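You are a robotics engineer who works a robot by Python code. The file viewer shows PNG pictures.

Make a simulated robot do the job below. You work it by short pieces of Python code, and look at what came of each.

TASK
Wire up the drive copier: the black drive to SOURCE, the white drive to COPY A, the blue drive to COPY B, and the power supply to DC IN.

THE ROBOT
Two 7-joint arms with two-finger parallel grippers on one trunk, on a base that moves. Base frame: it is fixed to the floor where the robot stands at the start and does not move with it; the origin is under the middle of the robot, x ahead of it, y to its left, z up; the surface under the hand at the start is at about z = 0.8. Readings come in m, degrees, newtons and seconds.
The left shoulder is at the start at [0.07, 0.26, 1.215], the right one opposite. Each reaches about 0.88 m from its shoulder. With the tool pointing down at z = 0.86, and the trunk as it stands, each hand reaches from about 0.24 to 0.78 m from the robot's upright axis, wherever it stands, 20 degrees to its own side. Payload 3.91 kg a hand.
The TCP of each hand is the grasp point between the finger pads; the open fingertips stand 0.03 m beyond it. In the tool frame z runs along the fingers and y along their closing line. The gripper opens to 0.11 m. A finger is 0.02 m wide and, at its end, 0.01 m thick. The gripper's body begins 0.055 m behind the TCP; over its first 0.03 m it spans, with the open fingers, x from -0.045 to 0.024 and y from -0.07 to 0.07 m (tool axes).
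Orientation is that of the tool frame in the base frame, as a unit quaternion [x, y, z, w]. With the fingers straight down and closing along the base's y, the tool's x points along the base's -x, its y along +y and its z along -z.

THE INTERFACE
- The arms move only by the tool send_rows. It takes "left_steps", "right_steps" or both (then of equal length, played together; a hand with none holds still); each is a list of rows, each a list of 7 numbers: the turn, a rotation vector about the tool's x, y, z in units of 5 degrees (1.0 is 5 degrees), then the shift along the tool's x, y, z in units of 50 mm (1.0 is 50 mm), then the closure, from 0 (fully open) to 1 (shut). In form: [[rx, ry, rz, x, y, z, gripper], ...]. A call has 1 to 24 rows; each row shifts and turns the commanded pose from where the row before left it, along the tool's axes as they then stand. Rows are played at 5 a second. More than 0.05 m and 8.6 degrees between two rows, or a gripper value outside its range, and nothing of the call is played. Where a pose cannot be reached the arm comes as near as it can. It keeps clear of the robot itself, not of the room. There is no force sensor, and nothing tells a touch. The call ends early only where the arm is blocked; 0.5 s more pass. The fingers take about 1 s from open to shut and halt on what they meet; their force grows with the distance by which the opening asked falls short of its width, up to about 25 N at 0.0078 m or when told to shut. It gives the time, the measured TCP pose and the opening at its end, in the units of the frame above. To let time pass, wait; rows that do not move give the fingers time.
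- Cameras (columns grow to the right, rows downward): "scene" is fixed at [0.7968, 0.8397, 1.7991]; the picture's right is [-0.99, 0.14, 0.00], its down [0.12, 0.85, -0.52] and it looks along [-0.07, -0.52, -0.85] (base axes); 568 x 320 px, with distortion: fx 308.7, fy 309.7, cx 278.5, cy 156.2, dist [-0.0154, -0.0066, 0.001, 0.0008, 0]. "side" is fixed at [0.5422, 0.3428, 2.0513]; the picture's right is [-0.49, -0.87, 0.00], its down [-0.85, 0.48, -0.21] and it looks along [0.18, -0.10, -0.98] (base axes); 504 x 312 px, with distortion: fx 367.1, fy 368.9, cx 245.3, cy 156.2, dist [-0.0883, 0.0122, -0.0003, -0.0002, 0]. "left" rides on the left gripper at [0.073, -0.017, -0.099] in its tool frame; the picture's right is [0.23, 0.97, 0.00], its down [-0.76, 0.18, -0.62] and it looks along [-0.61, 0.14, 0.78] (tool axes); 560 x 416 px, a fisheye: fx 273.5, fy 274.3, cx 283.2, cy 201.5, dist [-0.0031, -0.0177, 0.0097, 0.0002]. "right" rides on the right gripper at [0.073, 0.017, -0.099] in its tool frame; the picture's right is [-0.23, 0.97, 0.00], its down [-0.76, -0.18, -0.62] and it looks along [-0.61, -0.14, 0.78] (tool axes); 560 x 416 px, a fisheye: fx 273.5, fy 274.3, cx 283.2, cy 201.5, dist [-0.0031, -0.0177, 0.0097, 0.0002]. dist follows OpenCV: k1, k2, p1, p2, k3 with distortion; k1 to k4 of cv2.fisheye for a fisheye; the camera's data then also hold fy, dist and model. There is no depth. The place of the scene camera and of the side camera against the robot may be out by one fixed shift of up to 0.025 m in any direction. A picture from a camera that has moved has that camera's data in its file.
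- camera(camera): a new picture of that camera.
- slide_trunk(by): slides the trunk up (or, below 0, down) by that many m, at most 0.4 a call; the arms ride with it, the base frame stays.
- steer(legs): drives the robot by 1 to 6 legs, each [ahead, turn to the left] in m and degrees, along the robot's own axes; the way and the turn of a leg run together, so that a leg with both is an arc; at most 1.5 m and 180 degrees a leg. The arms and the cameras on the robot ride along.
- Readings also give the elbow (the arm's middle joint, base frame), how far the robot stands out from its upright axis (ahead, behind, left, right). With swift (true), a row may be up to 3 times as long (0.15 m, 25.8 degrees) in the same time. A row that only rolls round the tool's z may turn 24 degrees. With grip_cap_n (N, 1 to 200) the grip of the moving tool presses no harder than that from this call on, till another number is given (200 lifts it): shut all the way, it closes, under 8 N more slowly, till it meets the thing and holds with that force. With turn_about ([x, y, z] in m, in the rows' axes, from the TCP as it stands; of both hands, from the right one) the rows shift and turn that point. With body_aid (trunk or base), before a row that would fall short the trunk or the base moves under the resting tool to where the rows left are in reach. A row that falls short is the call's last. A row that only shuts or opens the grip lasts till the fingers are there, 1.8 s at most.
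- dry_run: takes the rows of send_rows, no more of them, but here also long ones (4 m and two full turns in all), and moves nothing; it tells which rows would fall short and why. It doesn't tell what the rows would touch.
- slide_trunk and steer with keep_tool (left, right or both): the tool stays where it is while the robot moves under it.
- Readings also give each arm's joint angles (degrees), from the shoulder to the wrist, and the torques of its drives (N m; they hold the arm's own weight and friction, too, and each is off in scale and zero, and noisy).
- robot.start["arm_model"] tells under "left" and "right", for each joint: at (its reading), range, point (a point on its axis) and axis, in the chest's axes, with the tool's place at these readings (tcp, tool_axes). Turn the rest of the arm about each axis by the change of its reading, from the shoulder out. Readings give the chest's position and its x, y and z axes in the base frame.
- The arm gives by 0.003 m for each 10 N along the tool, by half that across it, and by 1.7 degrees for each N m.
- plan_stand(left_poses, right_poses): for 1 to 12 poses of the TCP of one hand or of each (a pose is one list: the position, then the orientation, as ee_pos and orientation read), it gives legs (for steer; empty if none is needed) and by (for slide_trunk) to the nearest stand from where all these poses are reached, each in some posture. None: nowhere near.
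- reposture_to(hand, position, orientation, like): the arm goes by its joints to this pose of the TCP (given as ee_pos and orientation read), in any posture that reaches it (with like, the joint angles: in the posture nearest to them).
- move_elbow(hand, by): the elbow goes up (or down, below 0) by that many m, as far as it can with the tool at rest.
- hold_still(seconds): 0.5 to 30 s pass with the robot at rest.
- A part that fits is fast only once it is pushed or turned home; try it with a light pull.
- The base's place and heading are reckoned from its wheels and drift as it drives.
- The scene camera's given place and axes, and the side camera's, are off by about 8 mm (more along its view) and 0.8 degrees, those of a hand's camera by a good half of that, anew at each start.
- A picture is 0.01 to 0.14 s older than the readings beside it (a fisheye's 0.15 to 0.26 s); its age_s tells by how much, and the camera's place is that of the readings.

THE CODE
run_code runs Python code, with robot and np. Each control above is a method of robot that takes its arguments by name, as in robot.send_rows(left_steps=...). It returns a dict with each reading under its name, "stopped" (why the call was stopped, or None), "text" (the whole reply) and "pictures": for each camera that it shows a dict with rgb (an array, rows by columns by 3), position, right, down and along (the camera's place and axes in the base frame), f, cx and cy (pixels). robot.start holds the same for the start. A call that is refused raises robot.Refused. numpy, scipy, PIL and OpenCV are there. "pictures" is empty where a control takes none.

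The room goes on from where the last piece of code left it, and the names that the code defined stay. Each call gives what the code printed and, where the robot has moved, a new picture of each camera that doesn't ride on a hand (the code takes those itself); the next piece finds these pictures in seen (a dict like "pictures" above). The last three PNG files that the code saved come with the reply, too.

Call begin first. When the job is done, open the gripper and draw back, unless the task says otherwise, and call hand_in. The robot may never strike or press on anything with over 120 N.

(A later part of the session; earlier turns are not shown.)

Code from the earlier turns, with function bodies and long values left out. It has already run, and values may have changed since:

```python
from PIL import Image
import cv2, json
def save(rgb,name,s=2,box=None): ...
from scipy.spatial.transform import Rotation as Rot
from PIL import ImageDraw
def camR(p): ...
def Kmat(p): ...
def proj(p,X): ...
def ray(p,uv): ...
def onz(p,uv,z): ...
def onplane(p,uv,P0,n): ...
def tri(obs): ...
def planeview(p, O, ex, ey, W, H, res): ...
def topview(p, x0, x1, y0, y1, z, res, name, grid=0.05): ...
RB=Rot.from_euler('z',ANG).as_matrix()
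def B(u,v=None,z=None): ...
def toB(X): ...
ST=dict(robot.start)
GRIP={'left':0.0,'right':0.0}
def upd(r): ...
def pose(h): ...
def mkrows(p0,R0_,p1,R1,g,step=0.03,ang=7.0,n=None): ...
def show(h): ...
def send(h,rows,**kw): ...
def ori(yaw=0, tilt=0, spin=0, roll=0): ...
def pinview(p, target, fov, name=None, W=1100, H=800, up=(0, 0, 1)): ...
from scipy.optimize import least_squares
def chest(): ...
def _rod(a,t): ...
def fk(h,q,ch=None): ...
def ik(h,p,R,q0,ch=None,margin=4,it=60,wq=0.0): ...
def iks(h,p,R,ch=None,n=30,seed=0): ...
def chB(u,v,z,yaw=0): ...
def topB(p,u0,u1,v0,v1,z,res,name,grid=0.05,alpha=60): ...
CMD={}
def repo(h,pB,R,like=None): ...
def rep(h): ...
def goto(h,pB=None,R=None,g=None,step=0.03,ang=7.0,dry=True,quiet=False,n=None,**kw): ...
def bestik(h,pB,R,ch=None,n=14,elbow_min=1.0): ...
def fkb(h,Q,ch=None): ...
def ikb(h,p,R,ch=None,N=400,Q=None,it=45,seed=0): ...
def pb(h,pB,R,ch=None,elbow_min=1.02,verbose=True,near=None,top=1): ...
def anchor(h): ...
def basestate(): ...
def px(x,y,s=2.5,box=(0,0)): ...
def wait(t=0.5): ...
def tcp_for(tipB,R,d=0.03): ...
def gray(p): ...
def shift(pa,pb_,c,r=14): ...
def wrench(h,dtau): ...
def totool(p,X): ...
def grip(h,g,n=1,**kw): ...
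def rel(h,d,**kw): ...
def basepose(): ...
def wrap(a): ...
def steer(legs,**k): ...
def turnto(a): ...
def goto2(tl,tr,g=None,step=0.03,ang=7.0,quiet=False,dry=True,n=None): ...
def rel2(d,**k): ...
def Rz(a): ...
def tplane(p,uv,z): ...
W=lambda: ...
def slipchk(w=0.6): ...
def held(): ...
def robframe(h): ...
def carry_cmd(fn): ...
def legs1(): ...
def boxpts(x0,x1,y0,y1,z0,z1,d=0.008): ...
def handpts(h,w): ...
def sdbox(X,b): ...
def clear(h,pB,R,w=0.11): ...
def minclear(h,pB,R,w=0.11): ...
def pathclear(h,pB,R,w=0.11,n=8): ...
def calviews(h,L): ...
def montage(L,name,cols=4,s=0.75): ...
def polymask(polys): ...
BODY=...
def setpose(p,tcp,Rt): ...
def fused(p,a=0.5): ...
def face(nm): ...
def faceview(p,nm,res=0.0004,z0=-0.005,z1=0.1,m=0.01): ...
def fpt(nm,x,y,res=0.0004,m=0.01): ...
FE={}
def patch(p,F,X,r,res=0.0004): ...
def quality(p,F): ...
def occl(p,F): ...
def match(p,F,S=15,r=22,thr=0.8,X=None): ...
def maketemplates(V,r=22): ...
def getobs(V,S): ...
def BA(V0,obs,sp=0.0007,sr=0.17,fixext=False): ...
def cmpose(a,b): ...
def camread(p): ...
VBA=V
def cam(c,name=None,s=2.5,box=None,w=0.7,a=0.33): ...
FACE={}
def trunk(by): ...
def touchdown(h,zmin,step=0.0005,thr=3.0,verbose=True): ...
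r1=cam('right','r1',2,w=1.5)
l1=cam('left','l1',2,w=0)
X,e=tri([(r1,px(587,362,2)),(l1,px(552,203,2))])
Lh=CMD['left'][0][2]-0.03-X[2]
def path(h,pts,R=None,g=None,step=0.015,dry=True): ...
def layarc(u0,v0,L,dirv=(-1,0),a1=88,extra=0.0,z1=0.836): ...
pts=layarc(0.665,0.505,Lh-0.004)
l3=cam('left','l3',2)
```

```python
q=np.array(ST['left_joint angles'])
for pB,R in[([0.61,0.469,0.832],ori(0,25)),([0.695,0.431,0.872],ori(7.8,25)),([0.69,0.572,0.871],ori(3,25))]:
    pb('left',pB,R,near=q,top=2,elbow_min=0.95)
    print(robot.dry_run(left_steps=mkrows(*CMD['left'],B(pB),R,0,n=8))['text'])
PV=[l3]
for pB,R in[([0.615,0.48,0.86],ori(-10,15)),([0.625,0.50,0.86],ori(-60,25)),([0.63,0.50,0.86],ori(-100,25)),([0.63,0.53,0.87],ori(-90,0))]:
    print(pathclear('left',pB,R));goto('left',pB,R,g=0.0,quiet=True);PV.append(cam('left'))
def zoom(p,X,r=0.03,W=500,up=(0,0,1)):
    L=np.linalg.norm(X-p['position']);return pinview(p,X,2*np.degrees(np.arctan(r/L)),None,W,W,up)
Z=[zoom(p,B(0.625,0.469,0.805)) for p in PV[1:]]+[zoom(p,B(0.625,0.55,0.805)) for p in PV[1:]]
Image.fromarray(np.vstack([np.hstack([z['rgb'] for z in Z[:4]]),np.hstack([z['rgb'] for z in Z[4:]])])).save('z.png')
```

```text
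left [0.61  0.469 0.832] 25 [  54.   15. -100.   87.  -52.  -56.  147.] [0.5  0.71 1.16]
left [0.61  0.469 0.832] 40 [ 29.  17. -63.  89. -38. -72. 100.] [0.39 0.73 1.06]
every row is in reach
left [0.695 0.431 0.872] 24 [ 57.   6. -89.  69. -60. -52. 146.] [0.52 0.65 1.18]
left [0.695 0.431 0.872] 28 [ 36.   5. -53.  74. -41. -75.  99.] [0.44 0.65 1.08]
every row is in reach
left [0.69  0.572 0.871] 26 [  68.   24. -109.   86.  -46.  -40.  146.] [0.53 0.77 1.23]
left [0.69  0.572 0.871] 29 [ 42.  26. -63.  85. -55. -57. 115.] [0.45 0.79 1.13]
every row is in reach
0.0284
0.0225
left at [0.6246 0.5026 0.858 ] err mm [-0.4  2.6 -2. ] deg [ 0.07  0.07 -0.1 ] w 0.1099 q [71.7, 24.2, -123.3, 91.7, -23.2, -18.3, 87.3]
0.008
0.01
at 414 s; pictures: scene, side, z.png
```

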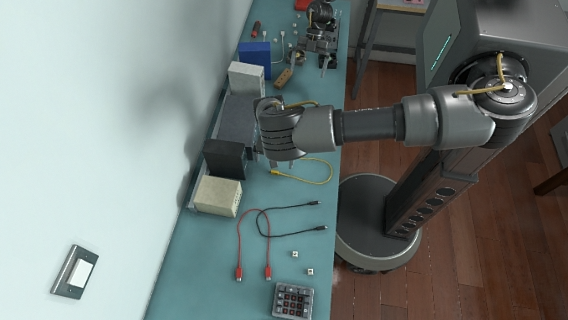

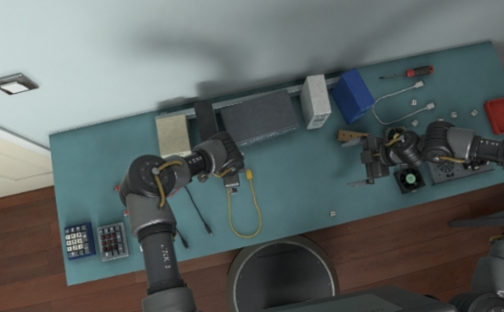

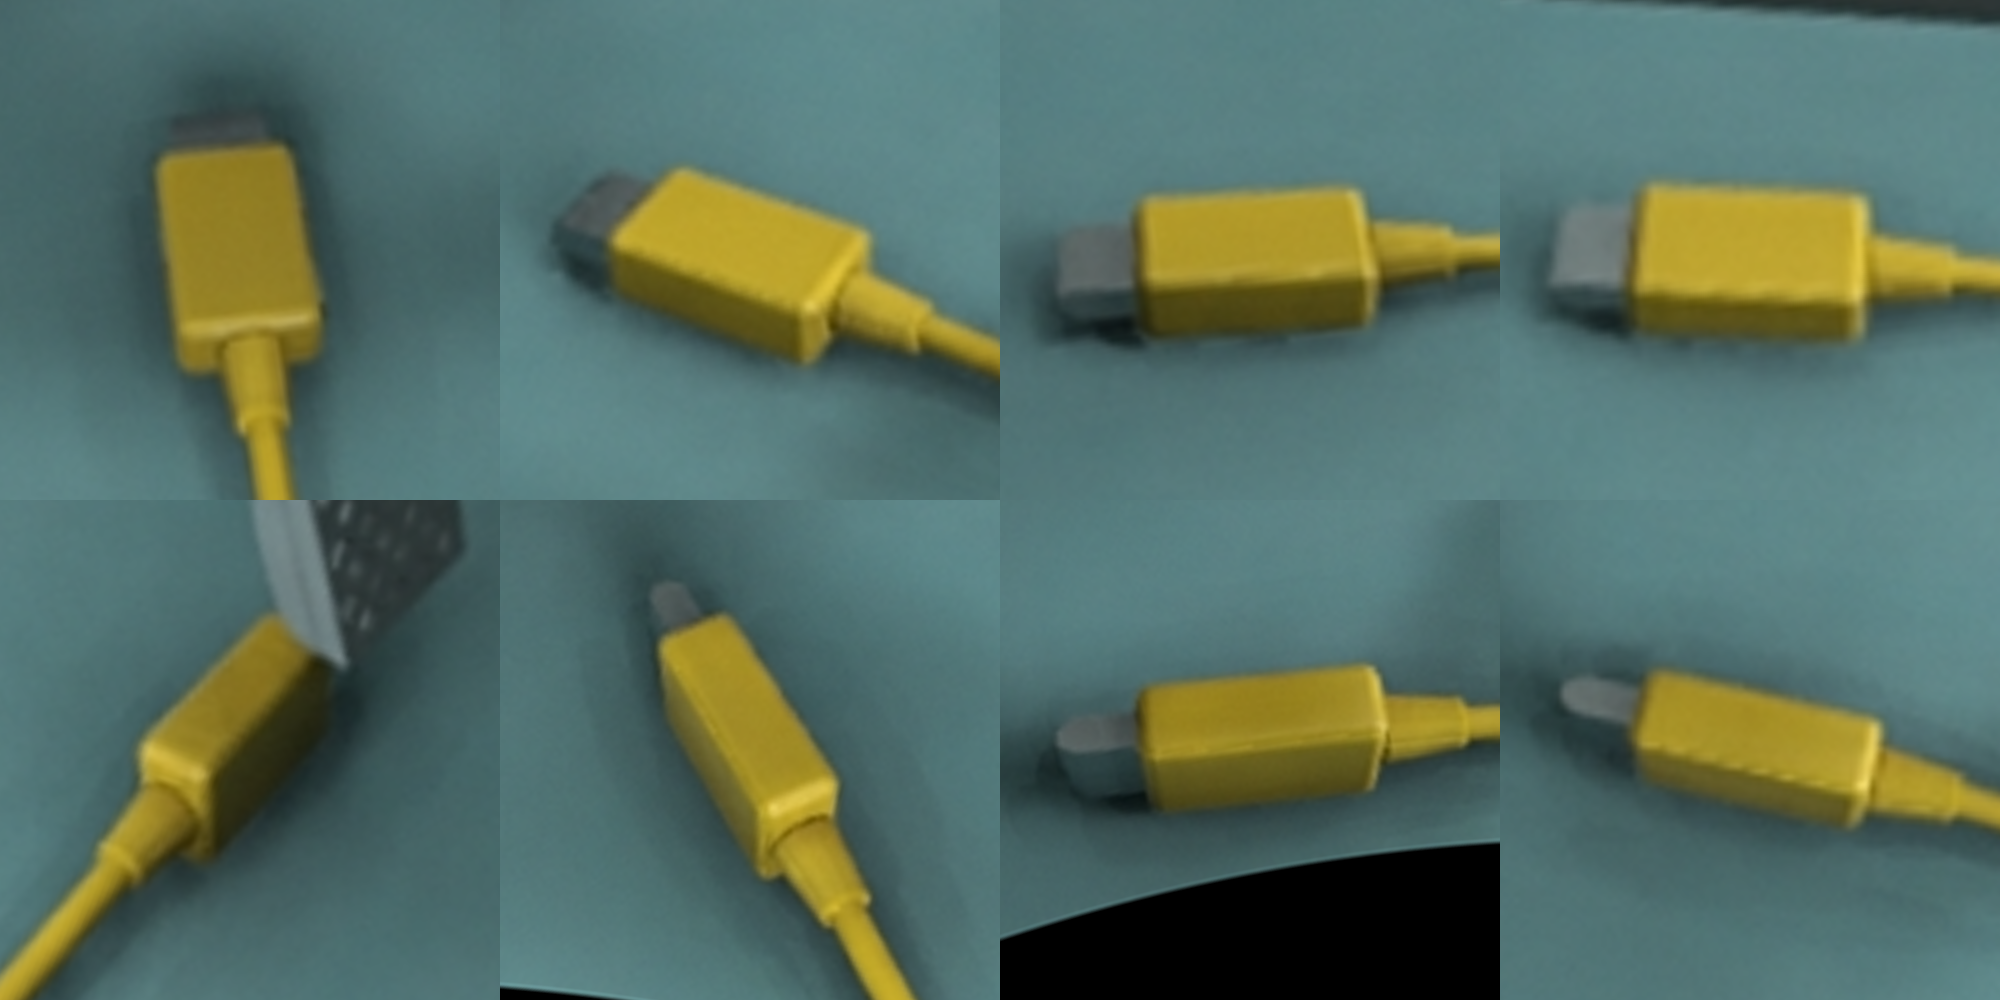

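```python
from scipy.spatial import ConvexHull
from scipy.ndimage import map_coordinates,gaussian_filter
# plug frame: x forward (origin at the shoulder = front face of body), y width, z thickness
DIM=dict(L=0.027,W=0.017,H=0.010,tl=0.010,tw=0.012,th=0.0045)
def bodypts(D,r=0.0005):
    P_=[]
    for sx,x in((1,0),(-1,-D['L'])):
        for sy in(1,-1):
            for sz in(1,-1):
                c=np.array([x,sy*D['W']/2,sz*D['H']/2]);s=np.array([sx,sy,sz])*r
                P_+=[c-s*[0,1,1],c-s*[1,0,1],c-s*[1,1,0]]
    return np.array(P_)
def wire(D):
    E=[]
    for x0,x1,w,h in((-D['L'],0,D['W'],D['H']),(0,D['tl'],D['tw'],D['th'])):
        c=[(w/2,h/2),(-w/2,h/2),(-w/2,-h/2),(w/2,-h/2)]
        for i in range(4):
            a,b=c[i],c[(i+1)%4];E+=[((x0,*a),(x1,*a)),((x0,*a),(x0,*b)),((x1,*a),(x1,*b))]
    return np.array(E)
def drawplug(z,T,D=None,col=(255,0,255),img=None):
    im=Image.fromarray(z['rgb']) if img is None else img;dr=ImageDraw.Draw(im,'RGBA')
    for e in wire(D or DIM):
        uv=proj(z,T[0]+e@T[1].T);dr.line([tuple(uv[0]),tuple(uv[1])],fill=col+(150,))
    return im
def chroma(rgb,col):
    f=rgb.astype(float);s=f.sum(2)+30
    if col=='yellow': return (f[...,0]-f[...,2])/s*3
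    if col=='red': return (f[...,0]-f[...,1])/s*3
    if col=='white': return (f[...,0])/100
    if col=='black': return -(f[...,1])/100
def fingerocc(p,X,w=None):
    # is the sight line from camera p to X blocked by the fingers of a hand (pose in p['occ'])
    o=np.zeros(len(X),bool)
    for tcp,Rt,w in p.get('occ',[]):
        for t in np.linspace(0.0,0.5,60):
            Q=((X+t*(p['position']-X))-tcp)@Rt
            o|=(abs(Q[:,0])<0.0112)&(Q[:,2]<0.0312)&(Q[:,2]>-0.06)&(abs(Q[:,1])>w/2-0.0012)&(abs(Q[:,1])<w/2+0.02)
    return o
def edgeobs(z,T,D,col,rng=14):
    if 'ch' not in z: z['ch']=gaussian_filter(chroma(z['rgb'],col),1.5)
    Pm=bodypts(D);uv=proj(z,T[0]+Pm@T[1].T);hv=ConvexHull(uv).vertices;out=[]
    rel_=proj(z,T[0]+np.array([[-D['L']-x,0,0] for x in np.linspace(0,0.03,30)])@T[1].T);mm=z['f']/np.linalg.norm(T[0]-z['position'])*1e-3
    for a,b in zip(hv,np.roll(hv,-1)):
        L=np.linalg.norm(uv[b]-uv[a])
        if L<2.5*mm: continue
        n=np.array([uv[b,1]-uv[a,1],uv[a,0]-uv[b,0]])/L
        ts=np.arange(0.8*mm,L-0.8*mm,0.8*mm)/L
        X=T[0]+(Pm[a]+ts[:,None]*(Pm[b]-Pm[a]))@T[1].T;oc=fingerocc(z,X)
        for t,o in zip(ts,oc):
            q=uv[a]+t*(uv[b]-uv[a])
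            if o or np.linalg.norm(rel_-q,axis=1).min()<4.6*mm: continue
            s=np.arange(-rng,rng+.1,0.5);v=map_coordinates(z['ch'],[q[1]+s*n[1],q[0]+s*n[0]],order=1)
            g=-np.gradient(v);k=g.argmax()
            if k in(0,len(s)-1) or v[:k].max()-v[k:].min()<0.15: continue
            sl=slice(max(0,k-8),k+9);wg=np.maximum(g[sl]-0.4*g[k],0)
            out.append((a,b,t,q+n*(s[sl]@wg/wg.sum()),n,mm))
    return out
def fitplug(Zs,T,col,D=None,dims=False,sig=(3,3,3,8,8,8),its=(14,8,5),verbose=True):
    D=dict(D or DIM);T0=T;D0_=dict(D);x=np.zeros(9)
    def un(x):
        Dd=dict(D0_)
        if dims:
            for i,k in enumerate('LWH'): Dd[k]=D0_[k]+x[6+i]*1e-3
        return (T0[0]+T0[1]@x[:3]*1e-3,T0[1]@Rot.from_rotvec(np.radians(x[3:6])).as_matrix()),Dd
    for rng in its:
        T,D=un(x);O=[edgeobs(z,T,D,col,rng) for z in Zs]
        def f(x):
            T,D=un(x);Pm=bodypts(D);r=[]
            for z,o in zip(Zs,O):
                if not o: continue
                uv=proj(z,T[0]+Pm@T[1].T)
                r+=[((uv[a]+t*(uv[b]-uv[a])-q)@n)/mm/0.25 for a,b,t,q,n,mm in o]
            return np.r_[r,x[:6]/np.array(sig),x[6:]/2]
        s=least_squares(f,x,loss='soft_l1',diff_step=None,x_scale=1.0);x=s.x
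    T,D=un(x)
    if verbose: print('fit dx',x.round(2),'n',[len(o) for o in O],'rms mm %.2f'%(0.25*s.fun[:-9].std()),'sd',np.sqrt(np.diag(np.linalg.inv(s.jac.T@s.jac)))[:6].round(2))
    return T,D
def Tplug(u,v,z,yaw,roll=0,pitch=0): return B(u,v,z),RB@Rot.from_euler('ZYX',[yaw,pitch,roll],degrees=True).as_matrix()
def descr(T): 
    e=Rot.from_matrix(RB.T@T[1]).as_euler('ZYX',degrees=True);return 'pos %s yaw %.2f pitch(down+) %.2f roll %.2f'%(toB(T[0]),*e)
Ta,Da=fitplug(Z[:4],Tplug(0.637,0.470,0.805,0),'yellow',dims=True,its=(22,14,8,5));print(descr(Ta),Da)
Tb,Db=fitplug(Z[5:],Tplug(0.637,0.551,0.8085,0,90),'yellow',dims=True,its=(22,14,8,5));print(descr(Tb),Db)
Image.fromarray(np.vstack([np.hstack([np.array(drawplug(z,Ta,Da)) for z in Z[:4]]),np.hstack([np.array(drawplug(z,Tb,Db)) for z in Z[4:]])])).save('z.png')
```

```text
fit dx [ 1.68  1.33  0.01  2.26 -0.4   2.28  1.11 -0.04 -1.35] n [88, 80, 87, 86] rms mm 0.18 sd [0.05 0.06 0.08 0.62 0.29 0.21]
pos [0.6387 0.4713 0.805 ] yaw 2.28 pitch(down+) -0.44 roll 2.25 {'L': np.float64(0.028113547109452984), 'W': np.float64(0.016961150077163516), 'H': np.float64(0.008647541518297473), 'tl': 0.01, 'tw': 0.012, 'th': 0.0045}
fit dx [ 0.31  1.16 -0.52  0.72 -0.09 -2.69  0.57 -3.42 -0.1 ] n [84, 82, 80] rms mm 0.14 sd [0.07 0.16 0.07 0.89 0.26 0.59]
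pos [0.6373 0.5515 0.8097] yaw -0.07 pitch(down+) 2.69 roll 90.72 {'L': np.float64(0.027566100861274694), 'W': np.float64(0.01357626754905721), 'H': np.float64(0.0099004751545924), 'tl': 0.01, 'tw': 0.012, 'th': 0.0045}
at 414 s; pictures: z.png
```

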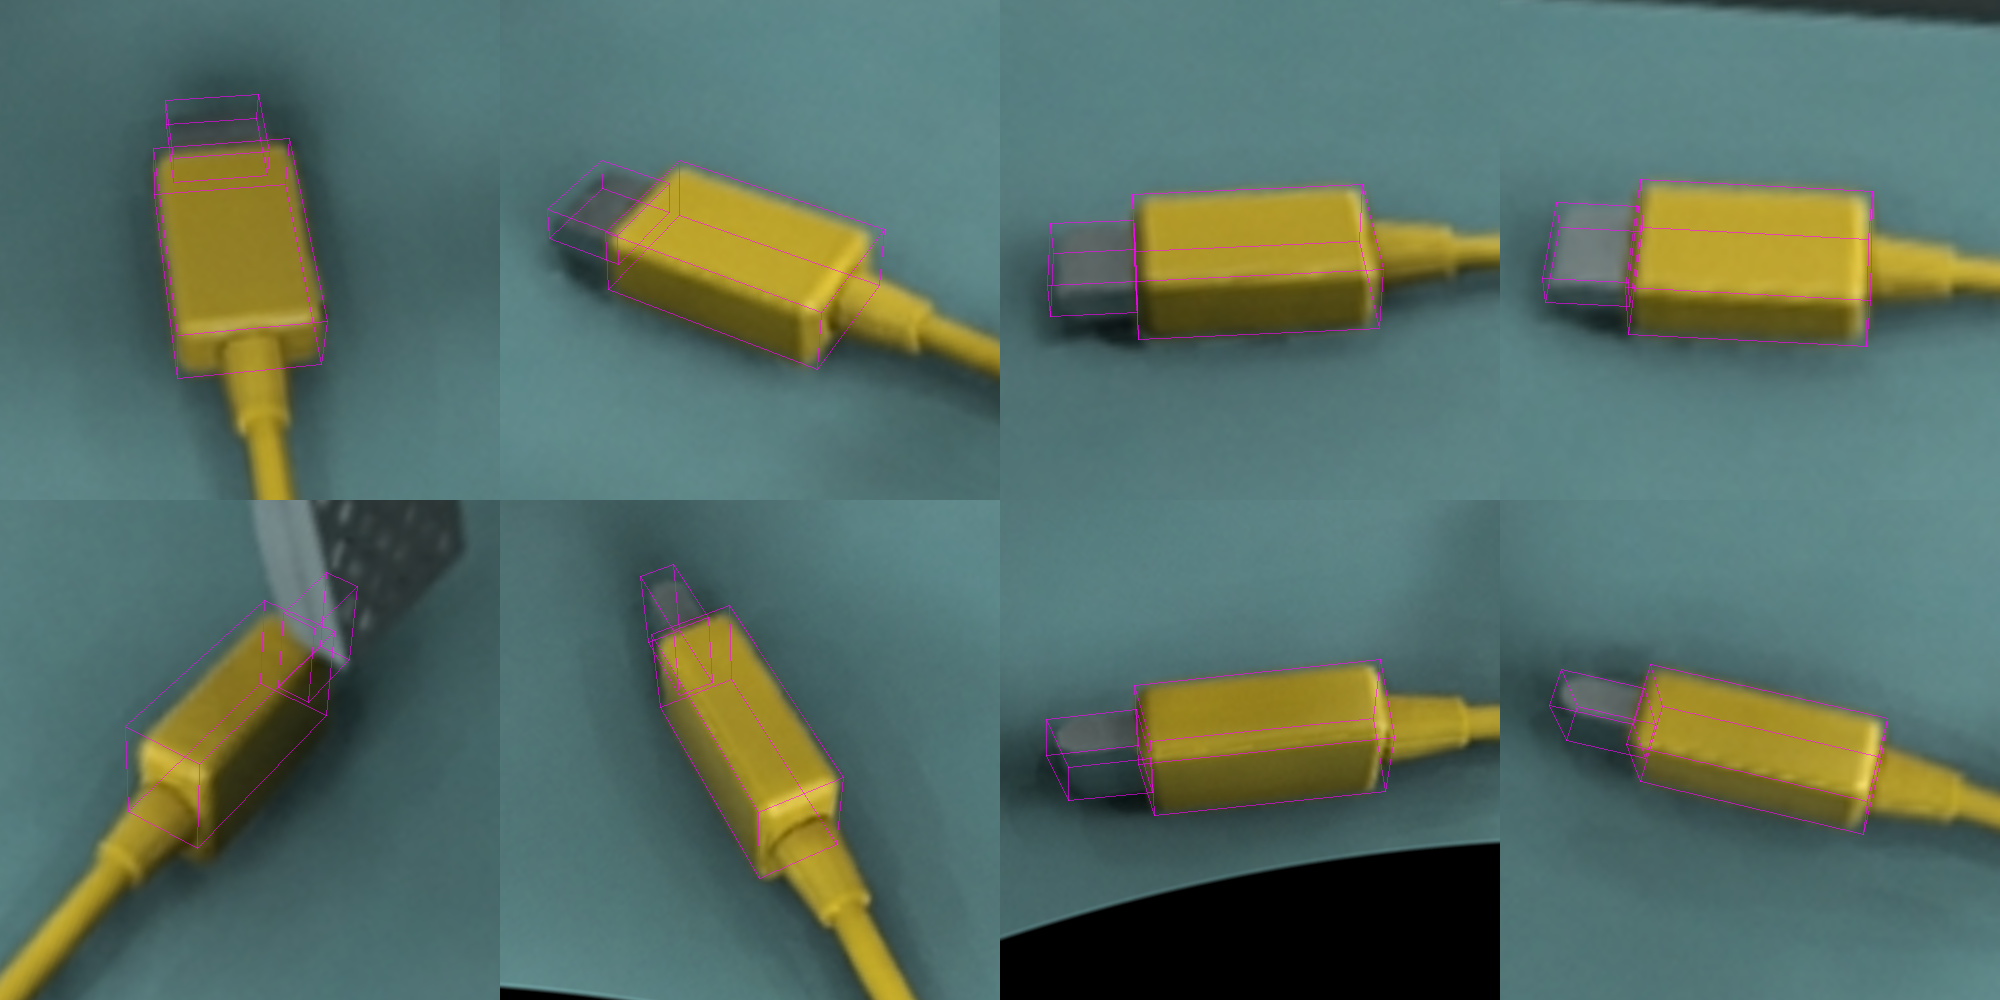

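```python
DIM.update(L=0.0275,W=0.0168,H=0.0102,tl=0.0092)
FYAW={'psu':1.26,'black':3.15,'copier':7.84,'white':-1.5,'blue':14.47}
def onface(nm,v,z): return B(np.polyval(FACE[nm],v),v,z)
for F in FE.values():
    if F['face'] in FYAW: F['ex']=RB@Rz(FYAW[F['face']])@np.array([0,-1.,0])
rows=[];PORT={}
for k in['psu_P','black_P','copier_DC','copier_S','copier_A','copier_B','white_P','blue_P']:
    F=FE[k];nm=F['face'];x=toB(F['X']);X=onface(nm,x[1],0.8448);acc=[]
    for p in VBA:
        c,L=quality(p,F)
        if c<0.6 or L>0.26 or occl(p,F): continue
        im,mk=patch(p,F,X,100,0.00012)
        if mk.min()==0: continue
        acc.append((c/L,im))
    acc.sort(key=lambda a:-a[0]);m=np.mean([a[1] for a in acc[:4]],0)
    # symmetry centre
    c=gaussian_filter(m,1);cc=cv2.matchTemplate(c,c[::-1,::-1][30:-30,25:-25].copy(),cv2.TM_CCOEFF_NORMED);j,i=np.unravel_index(cc.argmax(),cc.shape)
    dx,dy=(i-25)/2,(j-30)/2
    PORT[k]=X+0.00012*(dx*F['ex']+dy*F['ey']);print(k,len(acc),dx,dy,cc.max().round(2),toB(PORT[k]))
    im=Image.fromarray(np.clip((m-m.min())/(m.max()-m.min())*255,0,255).astype(np.uint8)).convert('RGB').resize((402,402));dr=ImageDraw.Draw(im)
    cx,cy=2*(100.5+dx),2*(100.5+dy);dr.rectangle([cx-100,cy-37.5,cx+100,cy+37.5],outline=(255,0,0)) if k not in('psu_P','copier_DC') else dr.ellipse([cx-46,cy-46,cx+46,cy+46],outline=(255,0,0))
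    rows.append(np.array(im))
Image.fromarray(np.vstack([np.hstack(rows[:4]),np.hstack(rows[4:])])).save('z.png')
```

```text
psu_P 3 -1.0 7.5 1.0 [0.7168 0.6959 0.8439]
black_P 5 -12.5 6.0 0.98 [0.7201 0.5746 0.8441]
copier_DC 4 12.5 5.0 0.77 [0.7165 0.4836 0.8442]
copier_S 5 12.5 4.5 0.25 [0.7236 0.4321 0.8443]
copier_A 6 12.5 4.5 0.31 [0.7314 0.3751 0.8443]
copier_B 2 12.5 3.0 0.64 [0.7394 0.3167 0.8444]
white_P 6 1.5 2.0 1.0 [0.746  0.2191 0.8446]
blue_P 2 -12.5 0.0 0.71 [0.7475 0.0714 0.8448]
at 414 s; pictures: z.png
```

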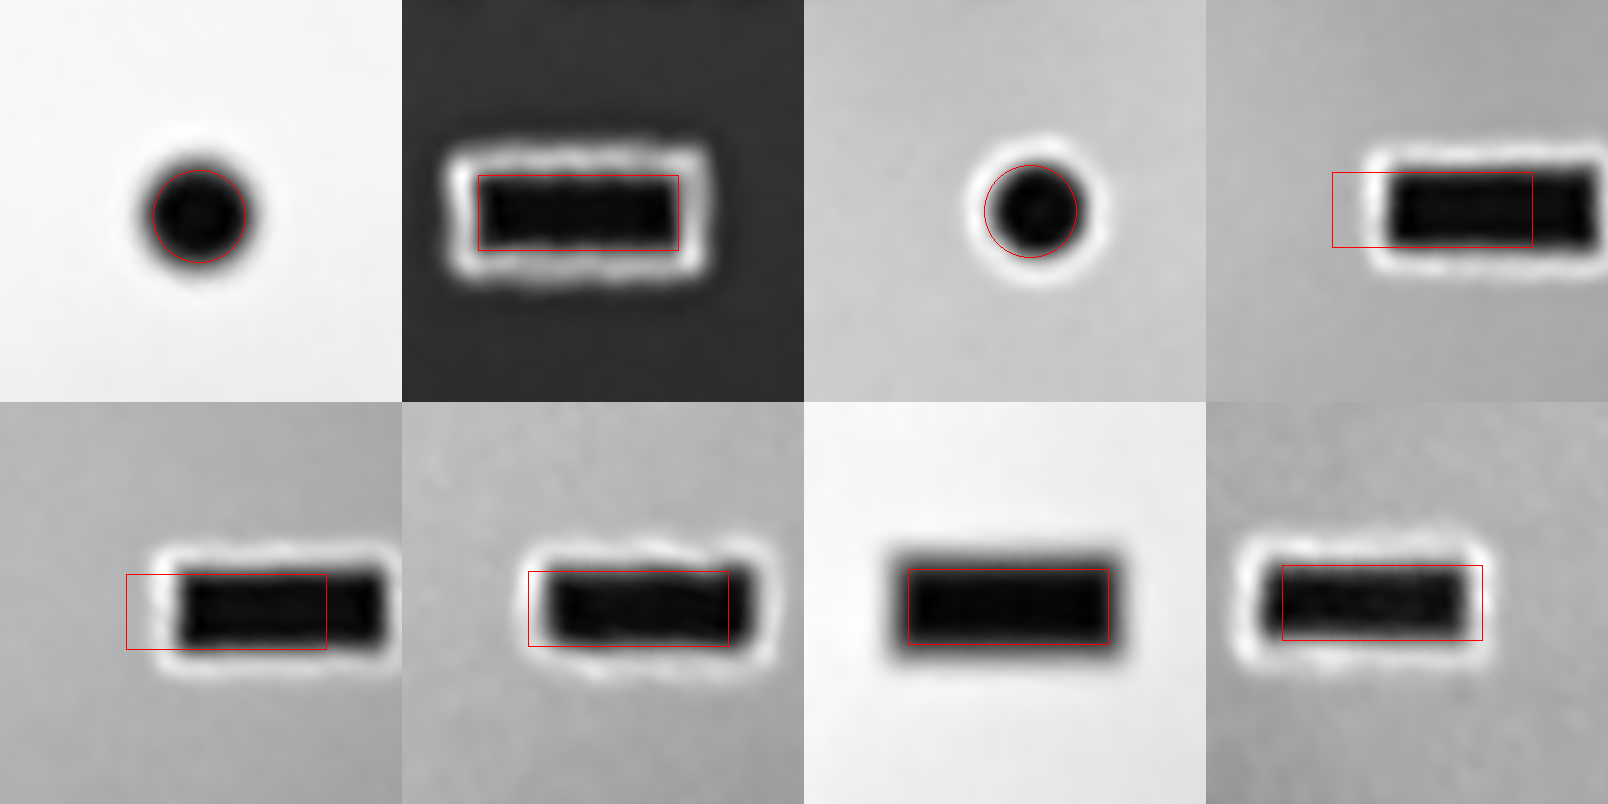

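```python
rows=[]
for k in PORT:
    F=FE[k];nm=F['face'];X=PORT[k]
    for it in range(5):
        acc=[]
        for p in VBA:
            c,L=quality(p,F)
            if c<0.6 or L>0.26 or occl(p,F): continue
            im,mk=patch(p,F,X,100,0.00012)
            if mk.min()==0: continue
            acc.append((c/L,im))
        acc.sort(key=lambda a:-a[0]);m=np.mean([a[1] for a in acc[:4]],0)
        c=gaussian_filter(m,1);dk=np.clip((np.median(c)*0.5+c.min()*0.5-c),0,None);jj,ii=np.mgrid[:201,:201]
        dx,dy=(dk*ii).sum()/dk.sum()-100,(dk*jj).sum()/dk.sum()-100
        X=X+0.00012*(dx*F['ex']+dy*F['ey'])
    PORT[k]=X;print(k,len(acc),round(dx,1),round(dy,1),toB(X))
    im=Image.fromarray(np.clip((m-m.min())/(m.max()-m.min())*255,0,255).astype(np.uint8)).convert('RGB').resize((402,402));dr=ImageDraw.Draw(im)
    cx,cy=2*(100.5+dx),2*(100.5+dy);dr.rectangle([cx-100,cy-37.5,cx+100,cy+37.5],outline=(255,0,0)) if k not in('psu_P','copier_DC') else dr.ellipse([cx-46,cy-46,cx+46,cy+46],outline=(255,0,0))
    rows.append(np.array(im))
Image.fromarray(np.vstack([np.hstack(rows[:4]),np.hstack(rows[4:])])).resize((804,402)).save('z.png')
maketemplates(VBA)
TILT=25
def pickpose(T,back=0.016,z=None,tilt=None):
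    tilt=TILT if tilt is None else tilt
    d=toB(T[1][:,0]);yaw=np.degrees(np.arctan2(d[1],d[0]));d=np.array([np.cos(np.radians(yaw)),np.sin(np.radians(yaw)),0])
    R=ori(yaw,tilt);tip=toB(T[0])-back*d;tip[2]=0.8005+0.01*np.sin(np.radians(tilt))+0.0006
    return tcp_for(tip,R),R
def safe(h,pB,R,lim=0.012,w=None,**k):
    w=0.11*(1-min(GRIP[h],k.get('g',GRIP[h]))) if w is None else w
    c=pathclear(h,pB,R,w)
    if c<lim: print('clearance',c,clear(h,pB,R,w));raise RuntimeError('too close')
    return goto(h,pB,R,**k)
pp,Rp=pickpose(Ta)
goto('left',[0.60,0.50,0.90],ori(-80,5),g=0.68)
safe('left',pp+[0,0,0.025],Rp)
l4=cam('left','l4',2)
z=zoom(l4,Ta[0]-0.014*Ta[1][:,0],0.035,700);T1,_=fitplug([z],Ta,'yellow',sig=(2,2,0.2,0.5,0.5,5));print(descr(T1))
drawplug(z,T1).save('z2.png')
```

```text
psu_P 3 0.0 0.0 [0.7168 0.6959 0.8439]
black_P 5 -0.0 0.0 [0.7201 0.5745 0.8441]
copier_DC 4 -0.0 0.0 [0.7165 0.4831 0.8442]
copier_S 5 0.0 -0.0 [0.7241 0.4284 0.8443]
copier_A 6 0.0 -0.0 [0.7319 0.3717 0.8444]
copier_B 2 0.0 0.0 [0.7396 0.3153 0.8444]
white_P 6 -0.0 -0.0 [0.746  0.2191 0.8446]
blue_P 2 -0.0 0.0 [0.7472 0.0725 0.8448]
left at [0.5982 0.4999 0.8997] err mm [-1.8 -0.1 -0.3] deg [ 0.09 -0.19  0.04] w 0.0349 q [78.3, 15.2, -118.7, 93.0, -53.6, -12.6, 85.6]
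left at [0.609  0.4709 0.8561] err mm [-1.1  0.7 -1.4] deg [0.01 0.21 0.33] w 0.0349 q [58.5, 13.3, -101.6, 90.2, -61.1, -54.6, 160.5]
fit dx [-0.45 -0.39 -0.19 -1.09  1.29 -0.09  0.    0.    0.  ] n [86] rms mm 0.15 sd [0.38 0.08 0.28 0.61 0.66 0.27]
pos [0.6382 0.4709 0.8048] yaw 2.22 pitch(down+) 0.85 roll 1.16
at 418 s; pictures: scene, side, z.png, l4.png, z2.png
```

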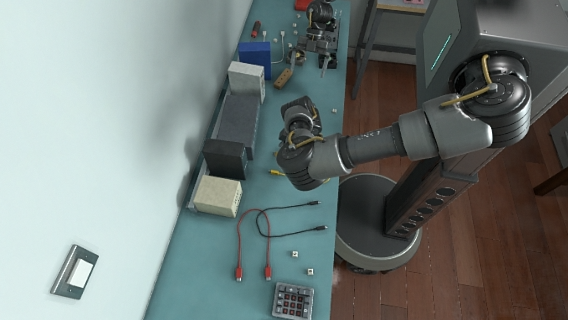

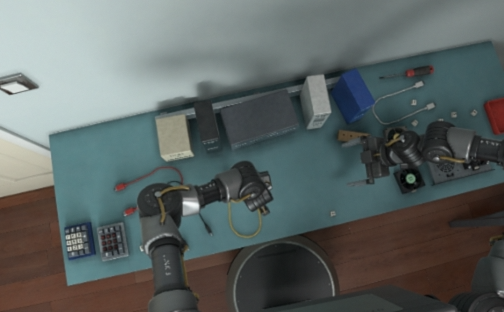

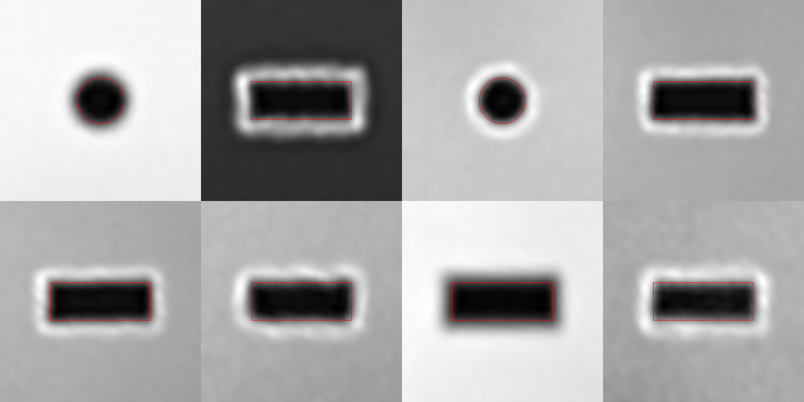

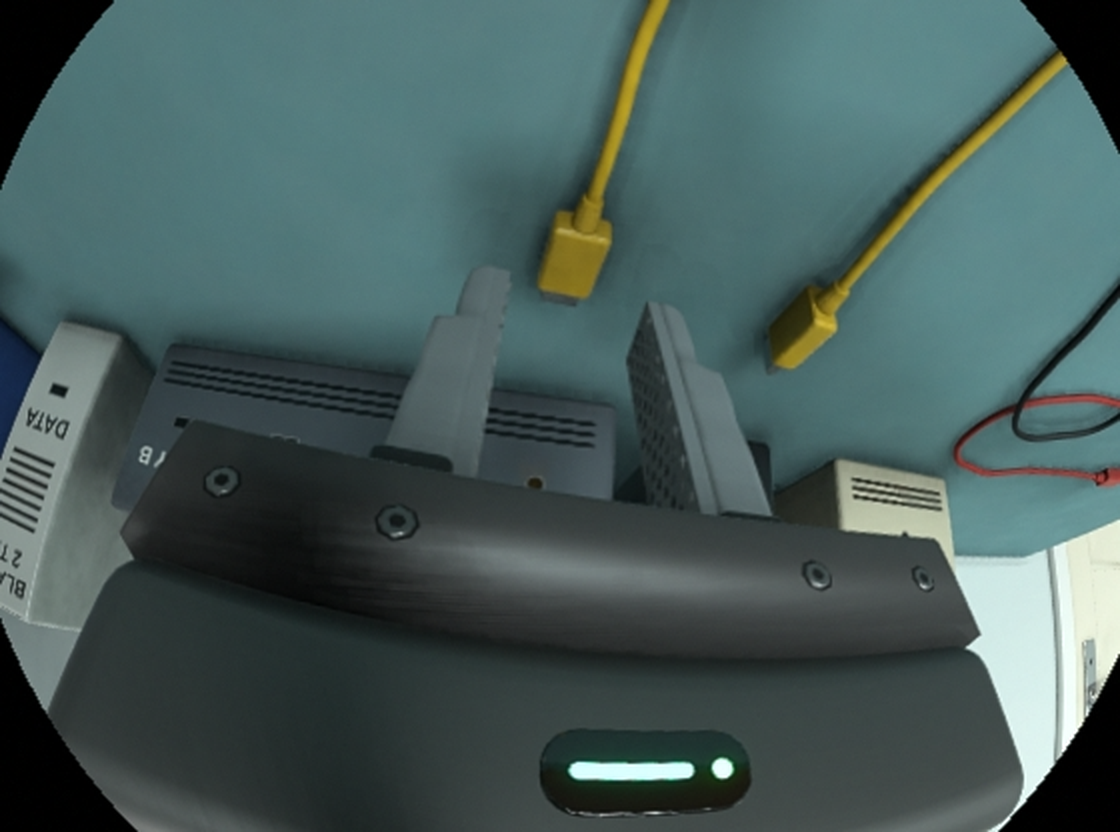

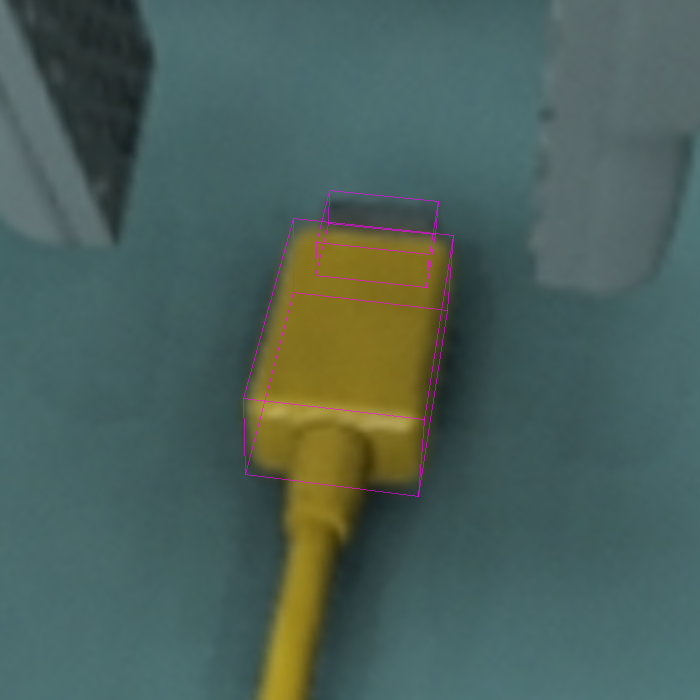

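```python
_bp=bodypts
def bodypts(D,r=0.0011): return _bp(D,r)
pp,Rp=pickpose(T1)
goto('left',pp+[0,0,0.003],Rp,step=0.008,quiet=True)
print(touchdown('left',pp[2]-0.003,0.0007,2.5))
rel('left',[0,0,0.0015])
l5=cam('left','l5',0)
goto('left',g=0.82,n=2,quiet=True);grip('left',1.0,4);print(W())
l6=cam('left','l6',0)
rel('left',[0,0,0.03],step=0.008);l7=cam('left','l7',2);print(W())
def inhand(p,T): return (p['Rt'].T@(T[0]-p['tcp']),p['Rt'].T@T[1])
def world(p,G): return (p['tcp']+p['Rt']@G[0],p['Rt']@G[1])
z5=zoom(l5,T1[0]-0.014*T1[1][:,0],0.03,600);T5,_=fitplug([z5],Tplug(*toB(T1[0])[:2],0.8045,2.2),'yellow',sig=(2,2,0.3,0.3,0.3,5));print(descr(T5))
G=inhand(l5,T5);print(G[0])
o=[np.array(drawplug(z5,T5))]
for p in(l6,l7):
    T=world(p,G);z=zoom(p,T[0]-0.014*T[1][:,0],0.03,600);o.append(np.array(drawplug(z,T)))
Image.fromarray(np.hstack(o)).save('z.png')
```

```text
0.8341 0.8329 [ 0.4  0.  -0.4]
0.8334 0.8323 [-0.4 -0.1  0.6]
0.8327 0.8323 [-0.9  0.2  1.3]
0.8320 0.8318 [-1.4 -0.1  0.3]
0.8313 0.8318 [-1.4 -0.1 -1.1]
0.8306 0.8318 [ 0.3 -1.  -5.1]
True
left at [0.6093 0.4713 0.8318] err mm [-0.2  1.5 -0.3] deg [-0.04 -0.03  0.25] w 0.0351 q [55.2, 13.7, -101.4, 86.3, -53.4, -55.4, 151.9]
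(0.016, 0.1096)
left at [0.6098 0.4698 0.8597] err mm [ 0.2 -0.  -2.4] deg [-0.06  0.08  0.25] w 0.016 q [54.1, 14.7, -93.4, 90.4, -64.1, -58.2, 155.5]
(0.016, 0.1096)
fit dx [ 1.09  0.12  0.16  0.06 -1.9   0.32  0.    0.    0.  ] n [76] rms mm 0.17 sd [0.45 0.09 0.25 0.29 0.66 0.3 ]
pos [0.6393 0.4711 0.8047] yaw 2.52 pitch(down+) -1.90 roll 0.06
[-0.0158 -0.0006  0.0373]
at 428 s; pictures: scene, side, l7.png, z.png
```

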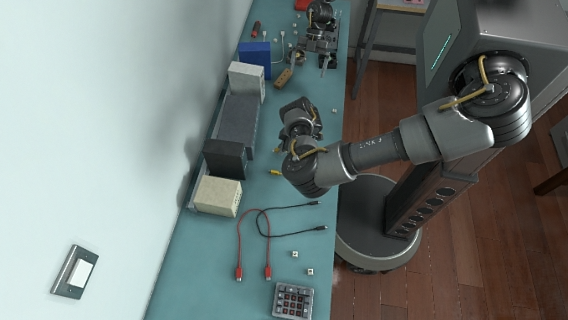

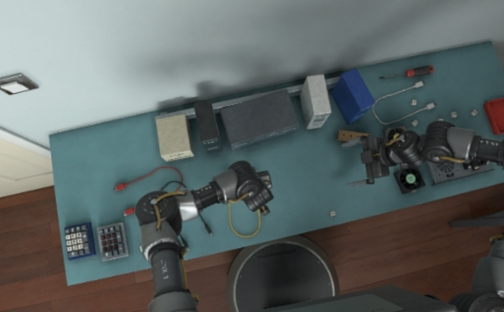

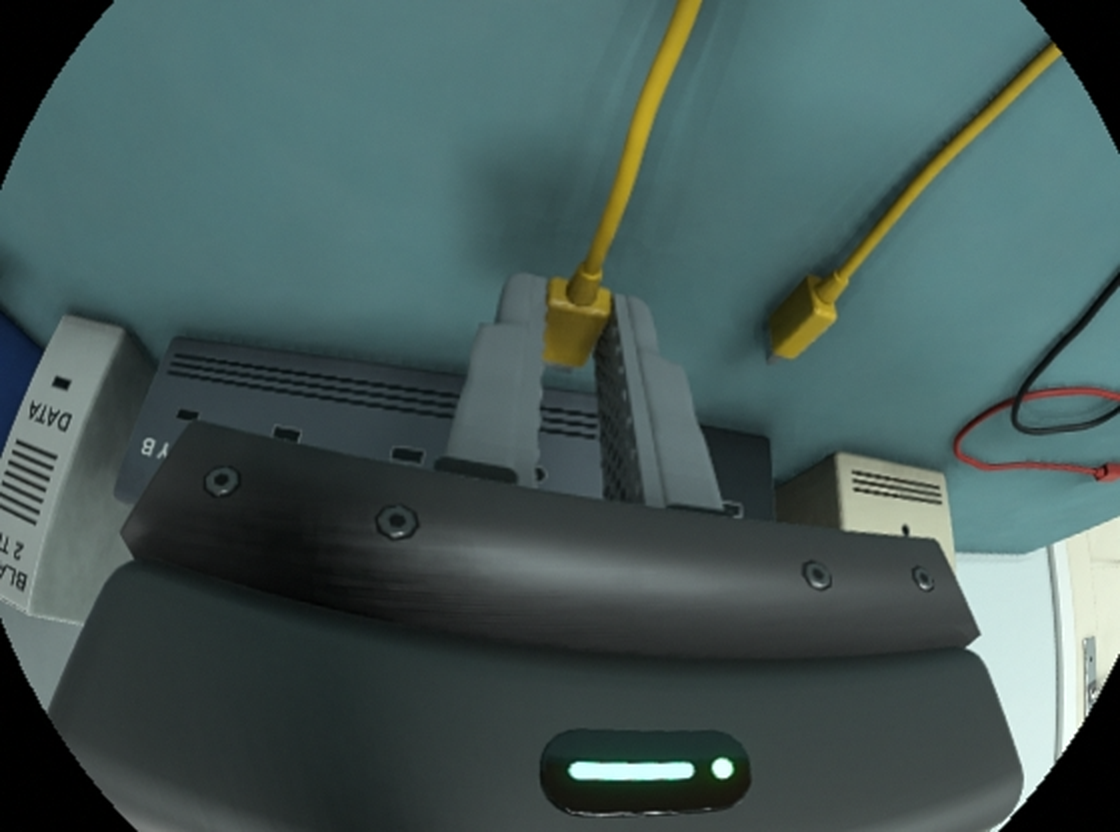

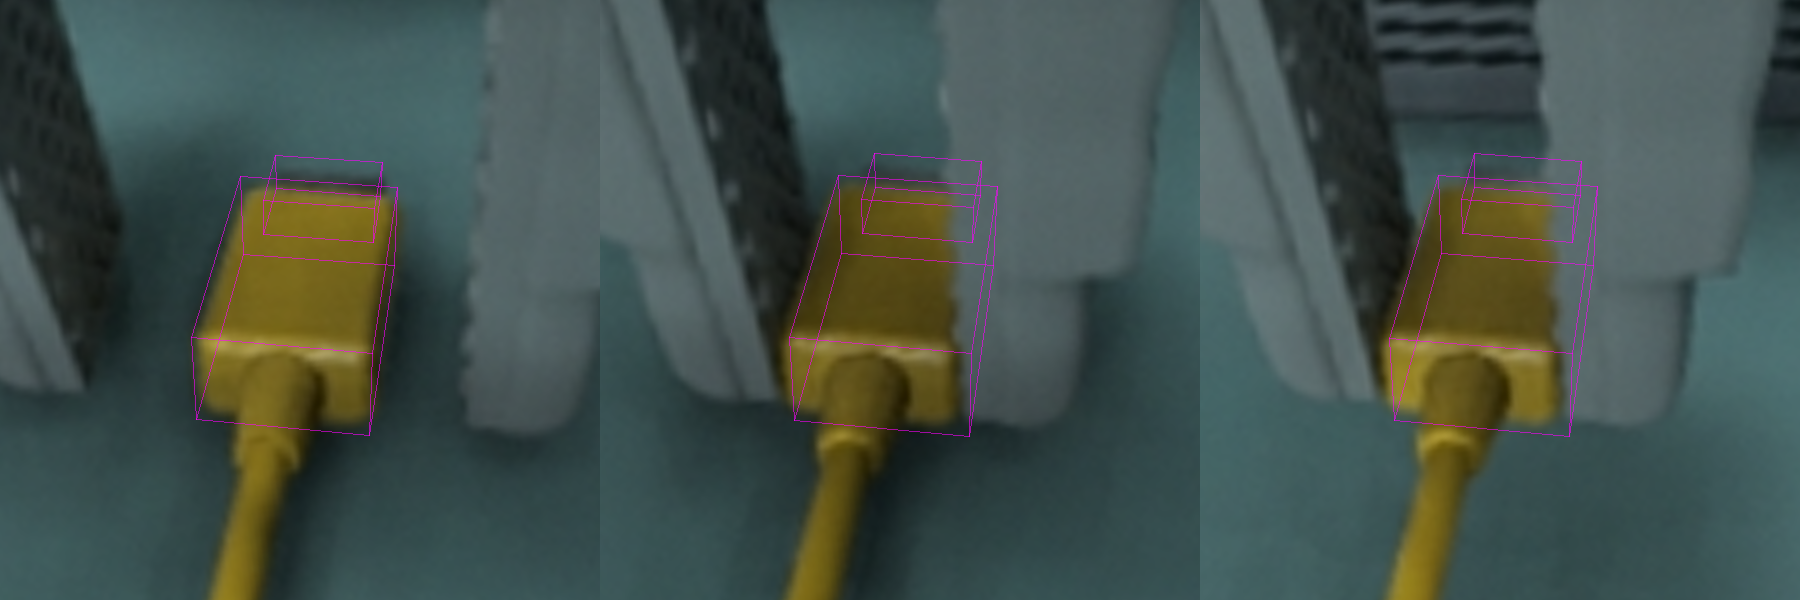

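```python
def Gnom(x,y,z,pitch=0):
    R=ori(0,TILT).T@RB@Rot.from_euler('y',pitch,degrees=True).as_matrix();return (np.array([x,y,z]),R)
G=Gnom(-0.0155,0.0004,0.0372)
def portT(k,gap=0.0,dv=0,dz=0):
    R=RB@Rz(FYAW[FE[k]['face']]);return PORT[k]+R@np.array([-gap,dv,dz]),R
def handfor(T,G):
    R=T[1]@G[1].T;return toB(T[0]-R@G[0]),R
def modelmask(p,col=None):
    m=np.zeros((416,560),np.uint8);w=p['w']
    for s in(1,-1):
        for (y0,y1,z0,z1,xx) in((w/2,w/2+.011,0.0,.031,.011),(w/2,w/2+.018,-.06,.013,.012)):
            Q=boxpts(-xx,xx,min(s*y0,s*y1),max(s*y0,s*y1),z0,z1,0.01);uv=proj(p,p['tcp']+Q@p['Rt'].T)
            cv2.fillConvexPoly(m,cv2.convexHull(np.round(uv).astype(np.int32)),1)
    f=p['rgb'].astype(float);sat=(f[...,0]-np.minimum(f[...,1],f[...,2]))/(f.sum(2)+30)*3
    m[sat>0.45]=1
    return polymask([BODY[p['hand']]])&(cv2.dilate(m,np.ones((3,3),np.uint8))==0)
def locate(p,faces=None,S=12,sp=0.8,sr=0.15,thr=0.85,verbose=True):
    p=dict(p);p['mask']=modelmask(p);q=p
    for S_ in(S,5):
        ob=[(k,m[0]) for k,F in FE.items() if F['T'] is not None and (faces is None or F['face'] in faces) for m in[match(q,F,S_,thr=thr)] if m is not None]
        if not ob:
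            print('locate: no features');return p
        X=np.array([FE[k]['X'] for k,_ in ob]);U=np.array([u for _,u in ob])
        mk=lambda x:setpose(p,p['tcp']+B(x[:3])*1e-3,Rot.from_rotvec(np.radians(B(x[3:]))).as_matrix()@p['Rt'])
        s=least_squares(lambda x:np.r_[((proj(mk(x),X)-U)/0.15).ravel(),x[:3]/sp,x[3:]/sr],np.zeros(6),loss='soft_l1');q=mk(s.x)
    if verbose: print('locate',p['hand'],[k for k,_ in ob],'corr',s.x.round(2),'rms px %.2f'%(0.15*s.fun[:-6].std()),'sd',np.sqrt(np.diag(np.linalg.inv(s.jac.T@s.jac)))[:3].round(2))
    return q
def relport(T,k):
    P0,R=portT(k);tip=T[0]+T[1][:,0]*DIM['tl']
    return R.T@(tip-P0)*1e3,Rot.from_matrix(R.T@T[1]).as_euler('ZYX',degrees=True)
def drawport(z,k,im):
    P0,R=portT(k);dr=ImageDraw.Draw(im,'RGBA')
    if k in('psu_P','copier_DC'): c=np.array([[0,np.cos(a)*.003,np.sin(a)*.003] for a in np.linspace(0,2*np.pi,17)])
    else: c=np.array([[0,a*.0063,b*.00255] for a,b in((1,1),(1,-1),(-1,-1),(-1,1),(1,1))])
    dr.line([tuple(u) for u in proj(z,P0+c@R.T)],fill=(0,255,0,200));return im
K='copier_S'
pi_,Ri=handfor(portT(K,DIM['tl']+0.008),G)
print(pi_,clear('left',*handfor(portT(K,0),G),0.016))
goto('left',[0.62,0.46,pi_[2]],Ri,step=0.012);goto('left',pi_,Ri,step=0.012)
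safe('right',[0.635,0.265,0.905],ori(68,52),lim=0.012)
r2=locate(cam('right','r2',2));l8=locate(cam('left','l8',2,w=0))
T=world(l8,G);print(relport(T,K))
o=[np.array(drawport(z,K,drawplug(z,T))) for z in(zoom(l8,T[0],0.03,750),zoom(r2,T[0],0.03,750))]
Image.fromarray(np.hstack(o)).save('z.png')
```

```text
[0.6776 0.4216 0.8714] {'finger': (0.0127, 'copier'), 'body': (0.0509, 'copier'), 'cam': (0.1017, 'table')}
left at [0.6184 0.4606 0.871 ] err mm [-1.6  0.6 -0.4] deg [-0.13  0.19  0.16] w 0.016 q [51.0, 11.7, -84.8, 86.6, -73.0, -61.7, 160.4]
left at [0.6771 0.4226 0.8697] err mm [-0.5  1.1 -1.7] deg [-0.    0.22  0.08] w 0.016 q [54.8, 4.9, -85.4, 70.9, -62.3, -55.5, 147.2]
right at [0.6342 0.2668 0.9059] err mm [-0.8  1.8  0.9] deg [-0.17 -0.   -0.01] w 0.1096 q [61.2, 39.2, -112.3, 94.3, -1.0, -2.9, 60.3]
locate right ['copier_A', 'copier_B', 'copier_e', 'copier_f', 'copier_g', 'white_P', 'white_a', 'white_b'] corr [ 0.26 -0.92  0.58  0.1  -0.01 -0.03] rms px 0.06 sd [0.33 0.17 0.28]
locate left ['psu_b', 'psu_f', 'black_P', 'copier_A', 'copier_B', 'copier_f', 'white_P', 'white_a'] corr [-0.05 -0.46  0.21 -0.08  0.04 -0.09] rms px 0.05 sd [0.11 0.09 0.14]
(array([-8.4723,  0.4857, -1.1437]), array([ 0.0573,  0.1479, -0.1036]))
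at 433 s; pictures: scene, side, r2.png, l8.png, z.png
```

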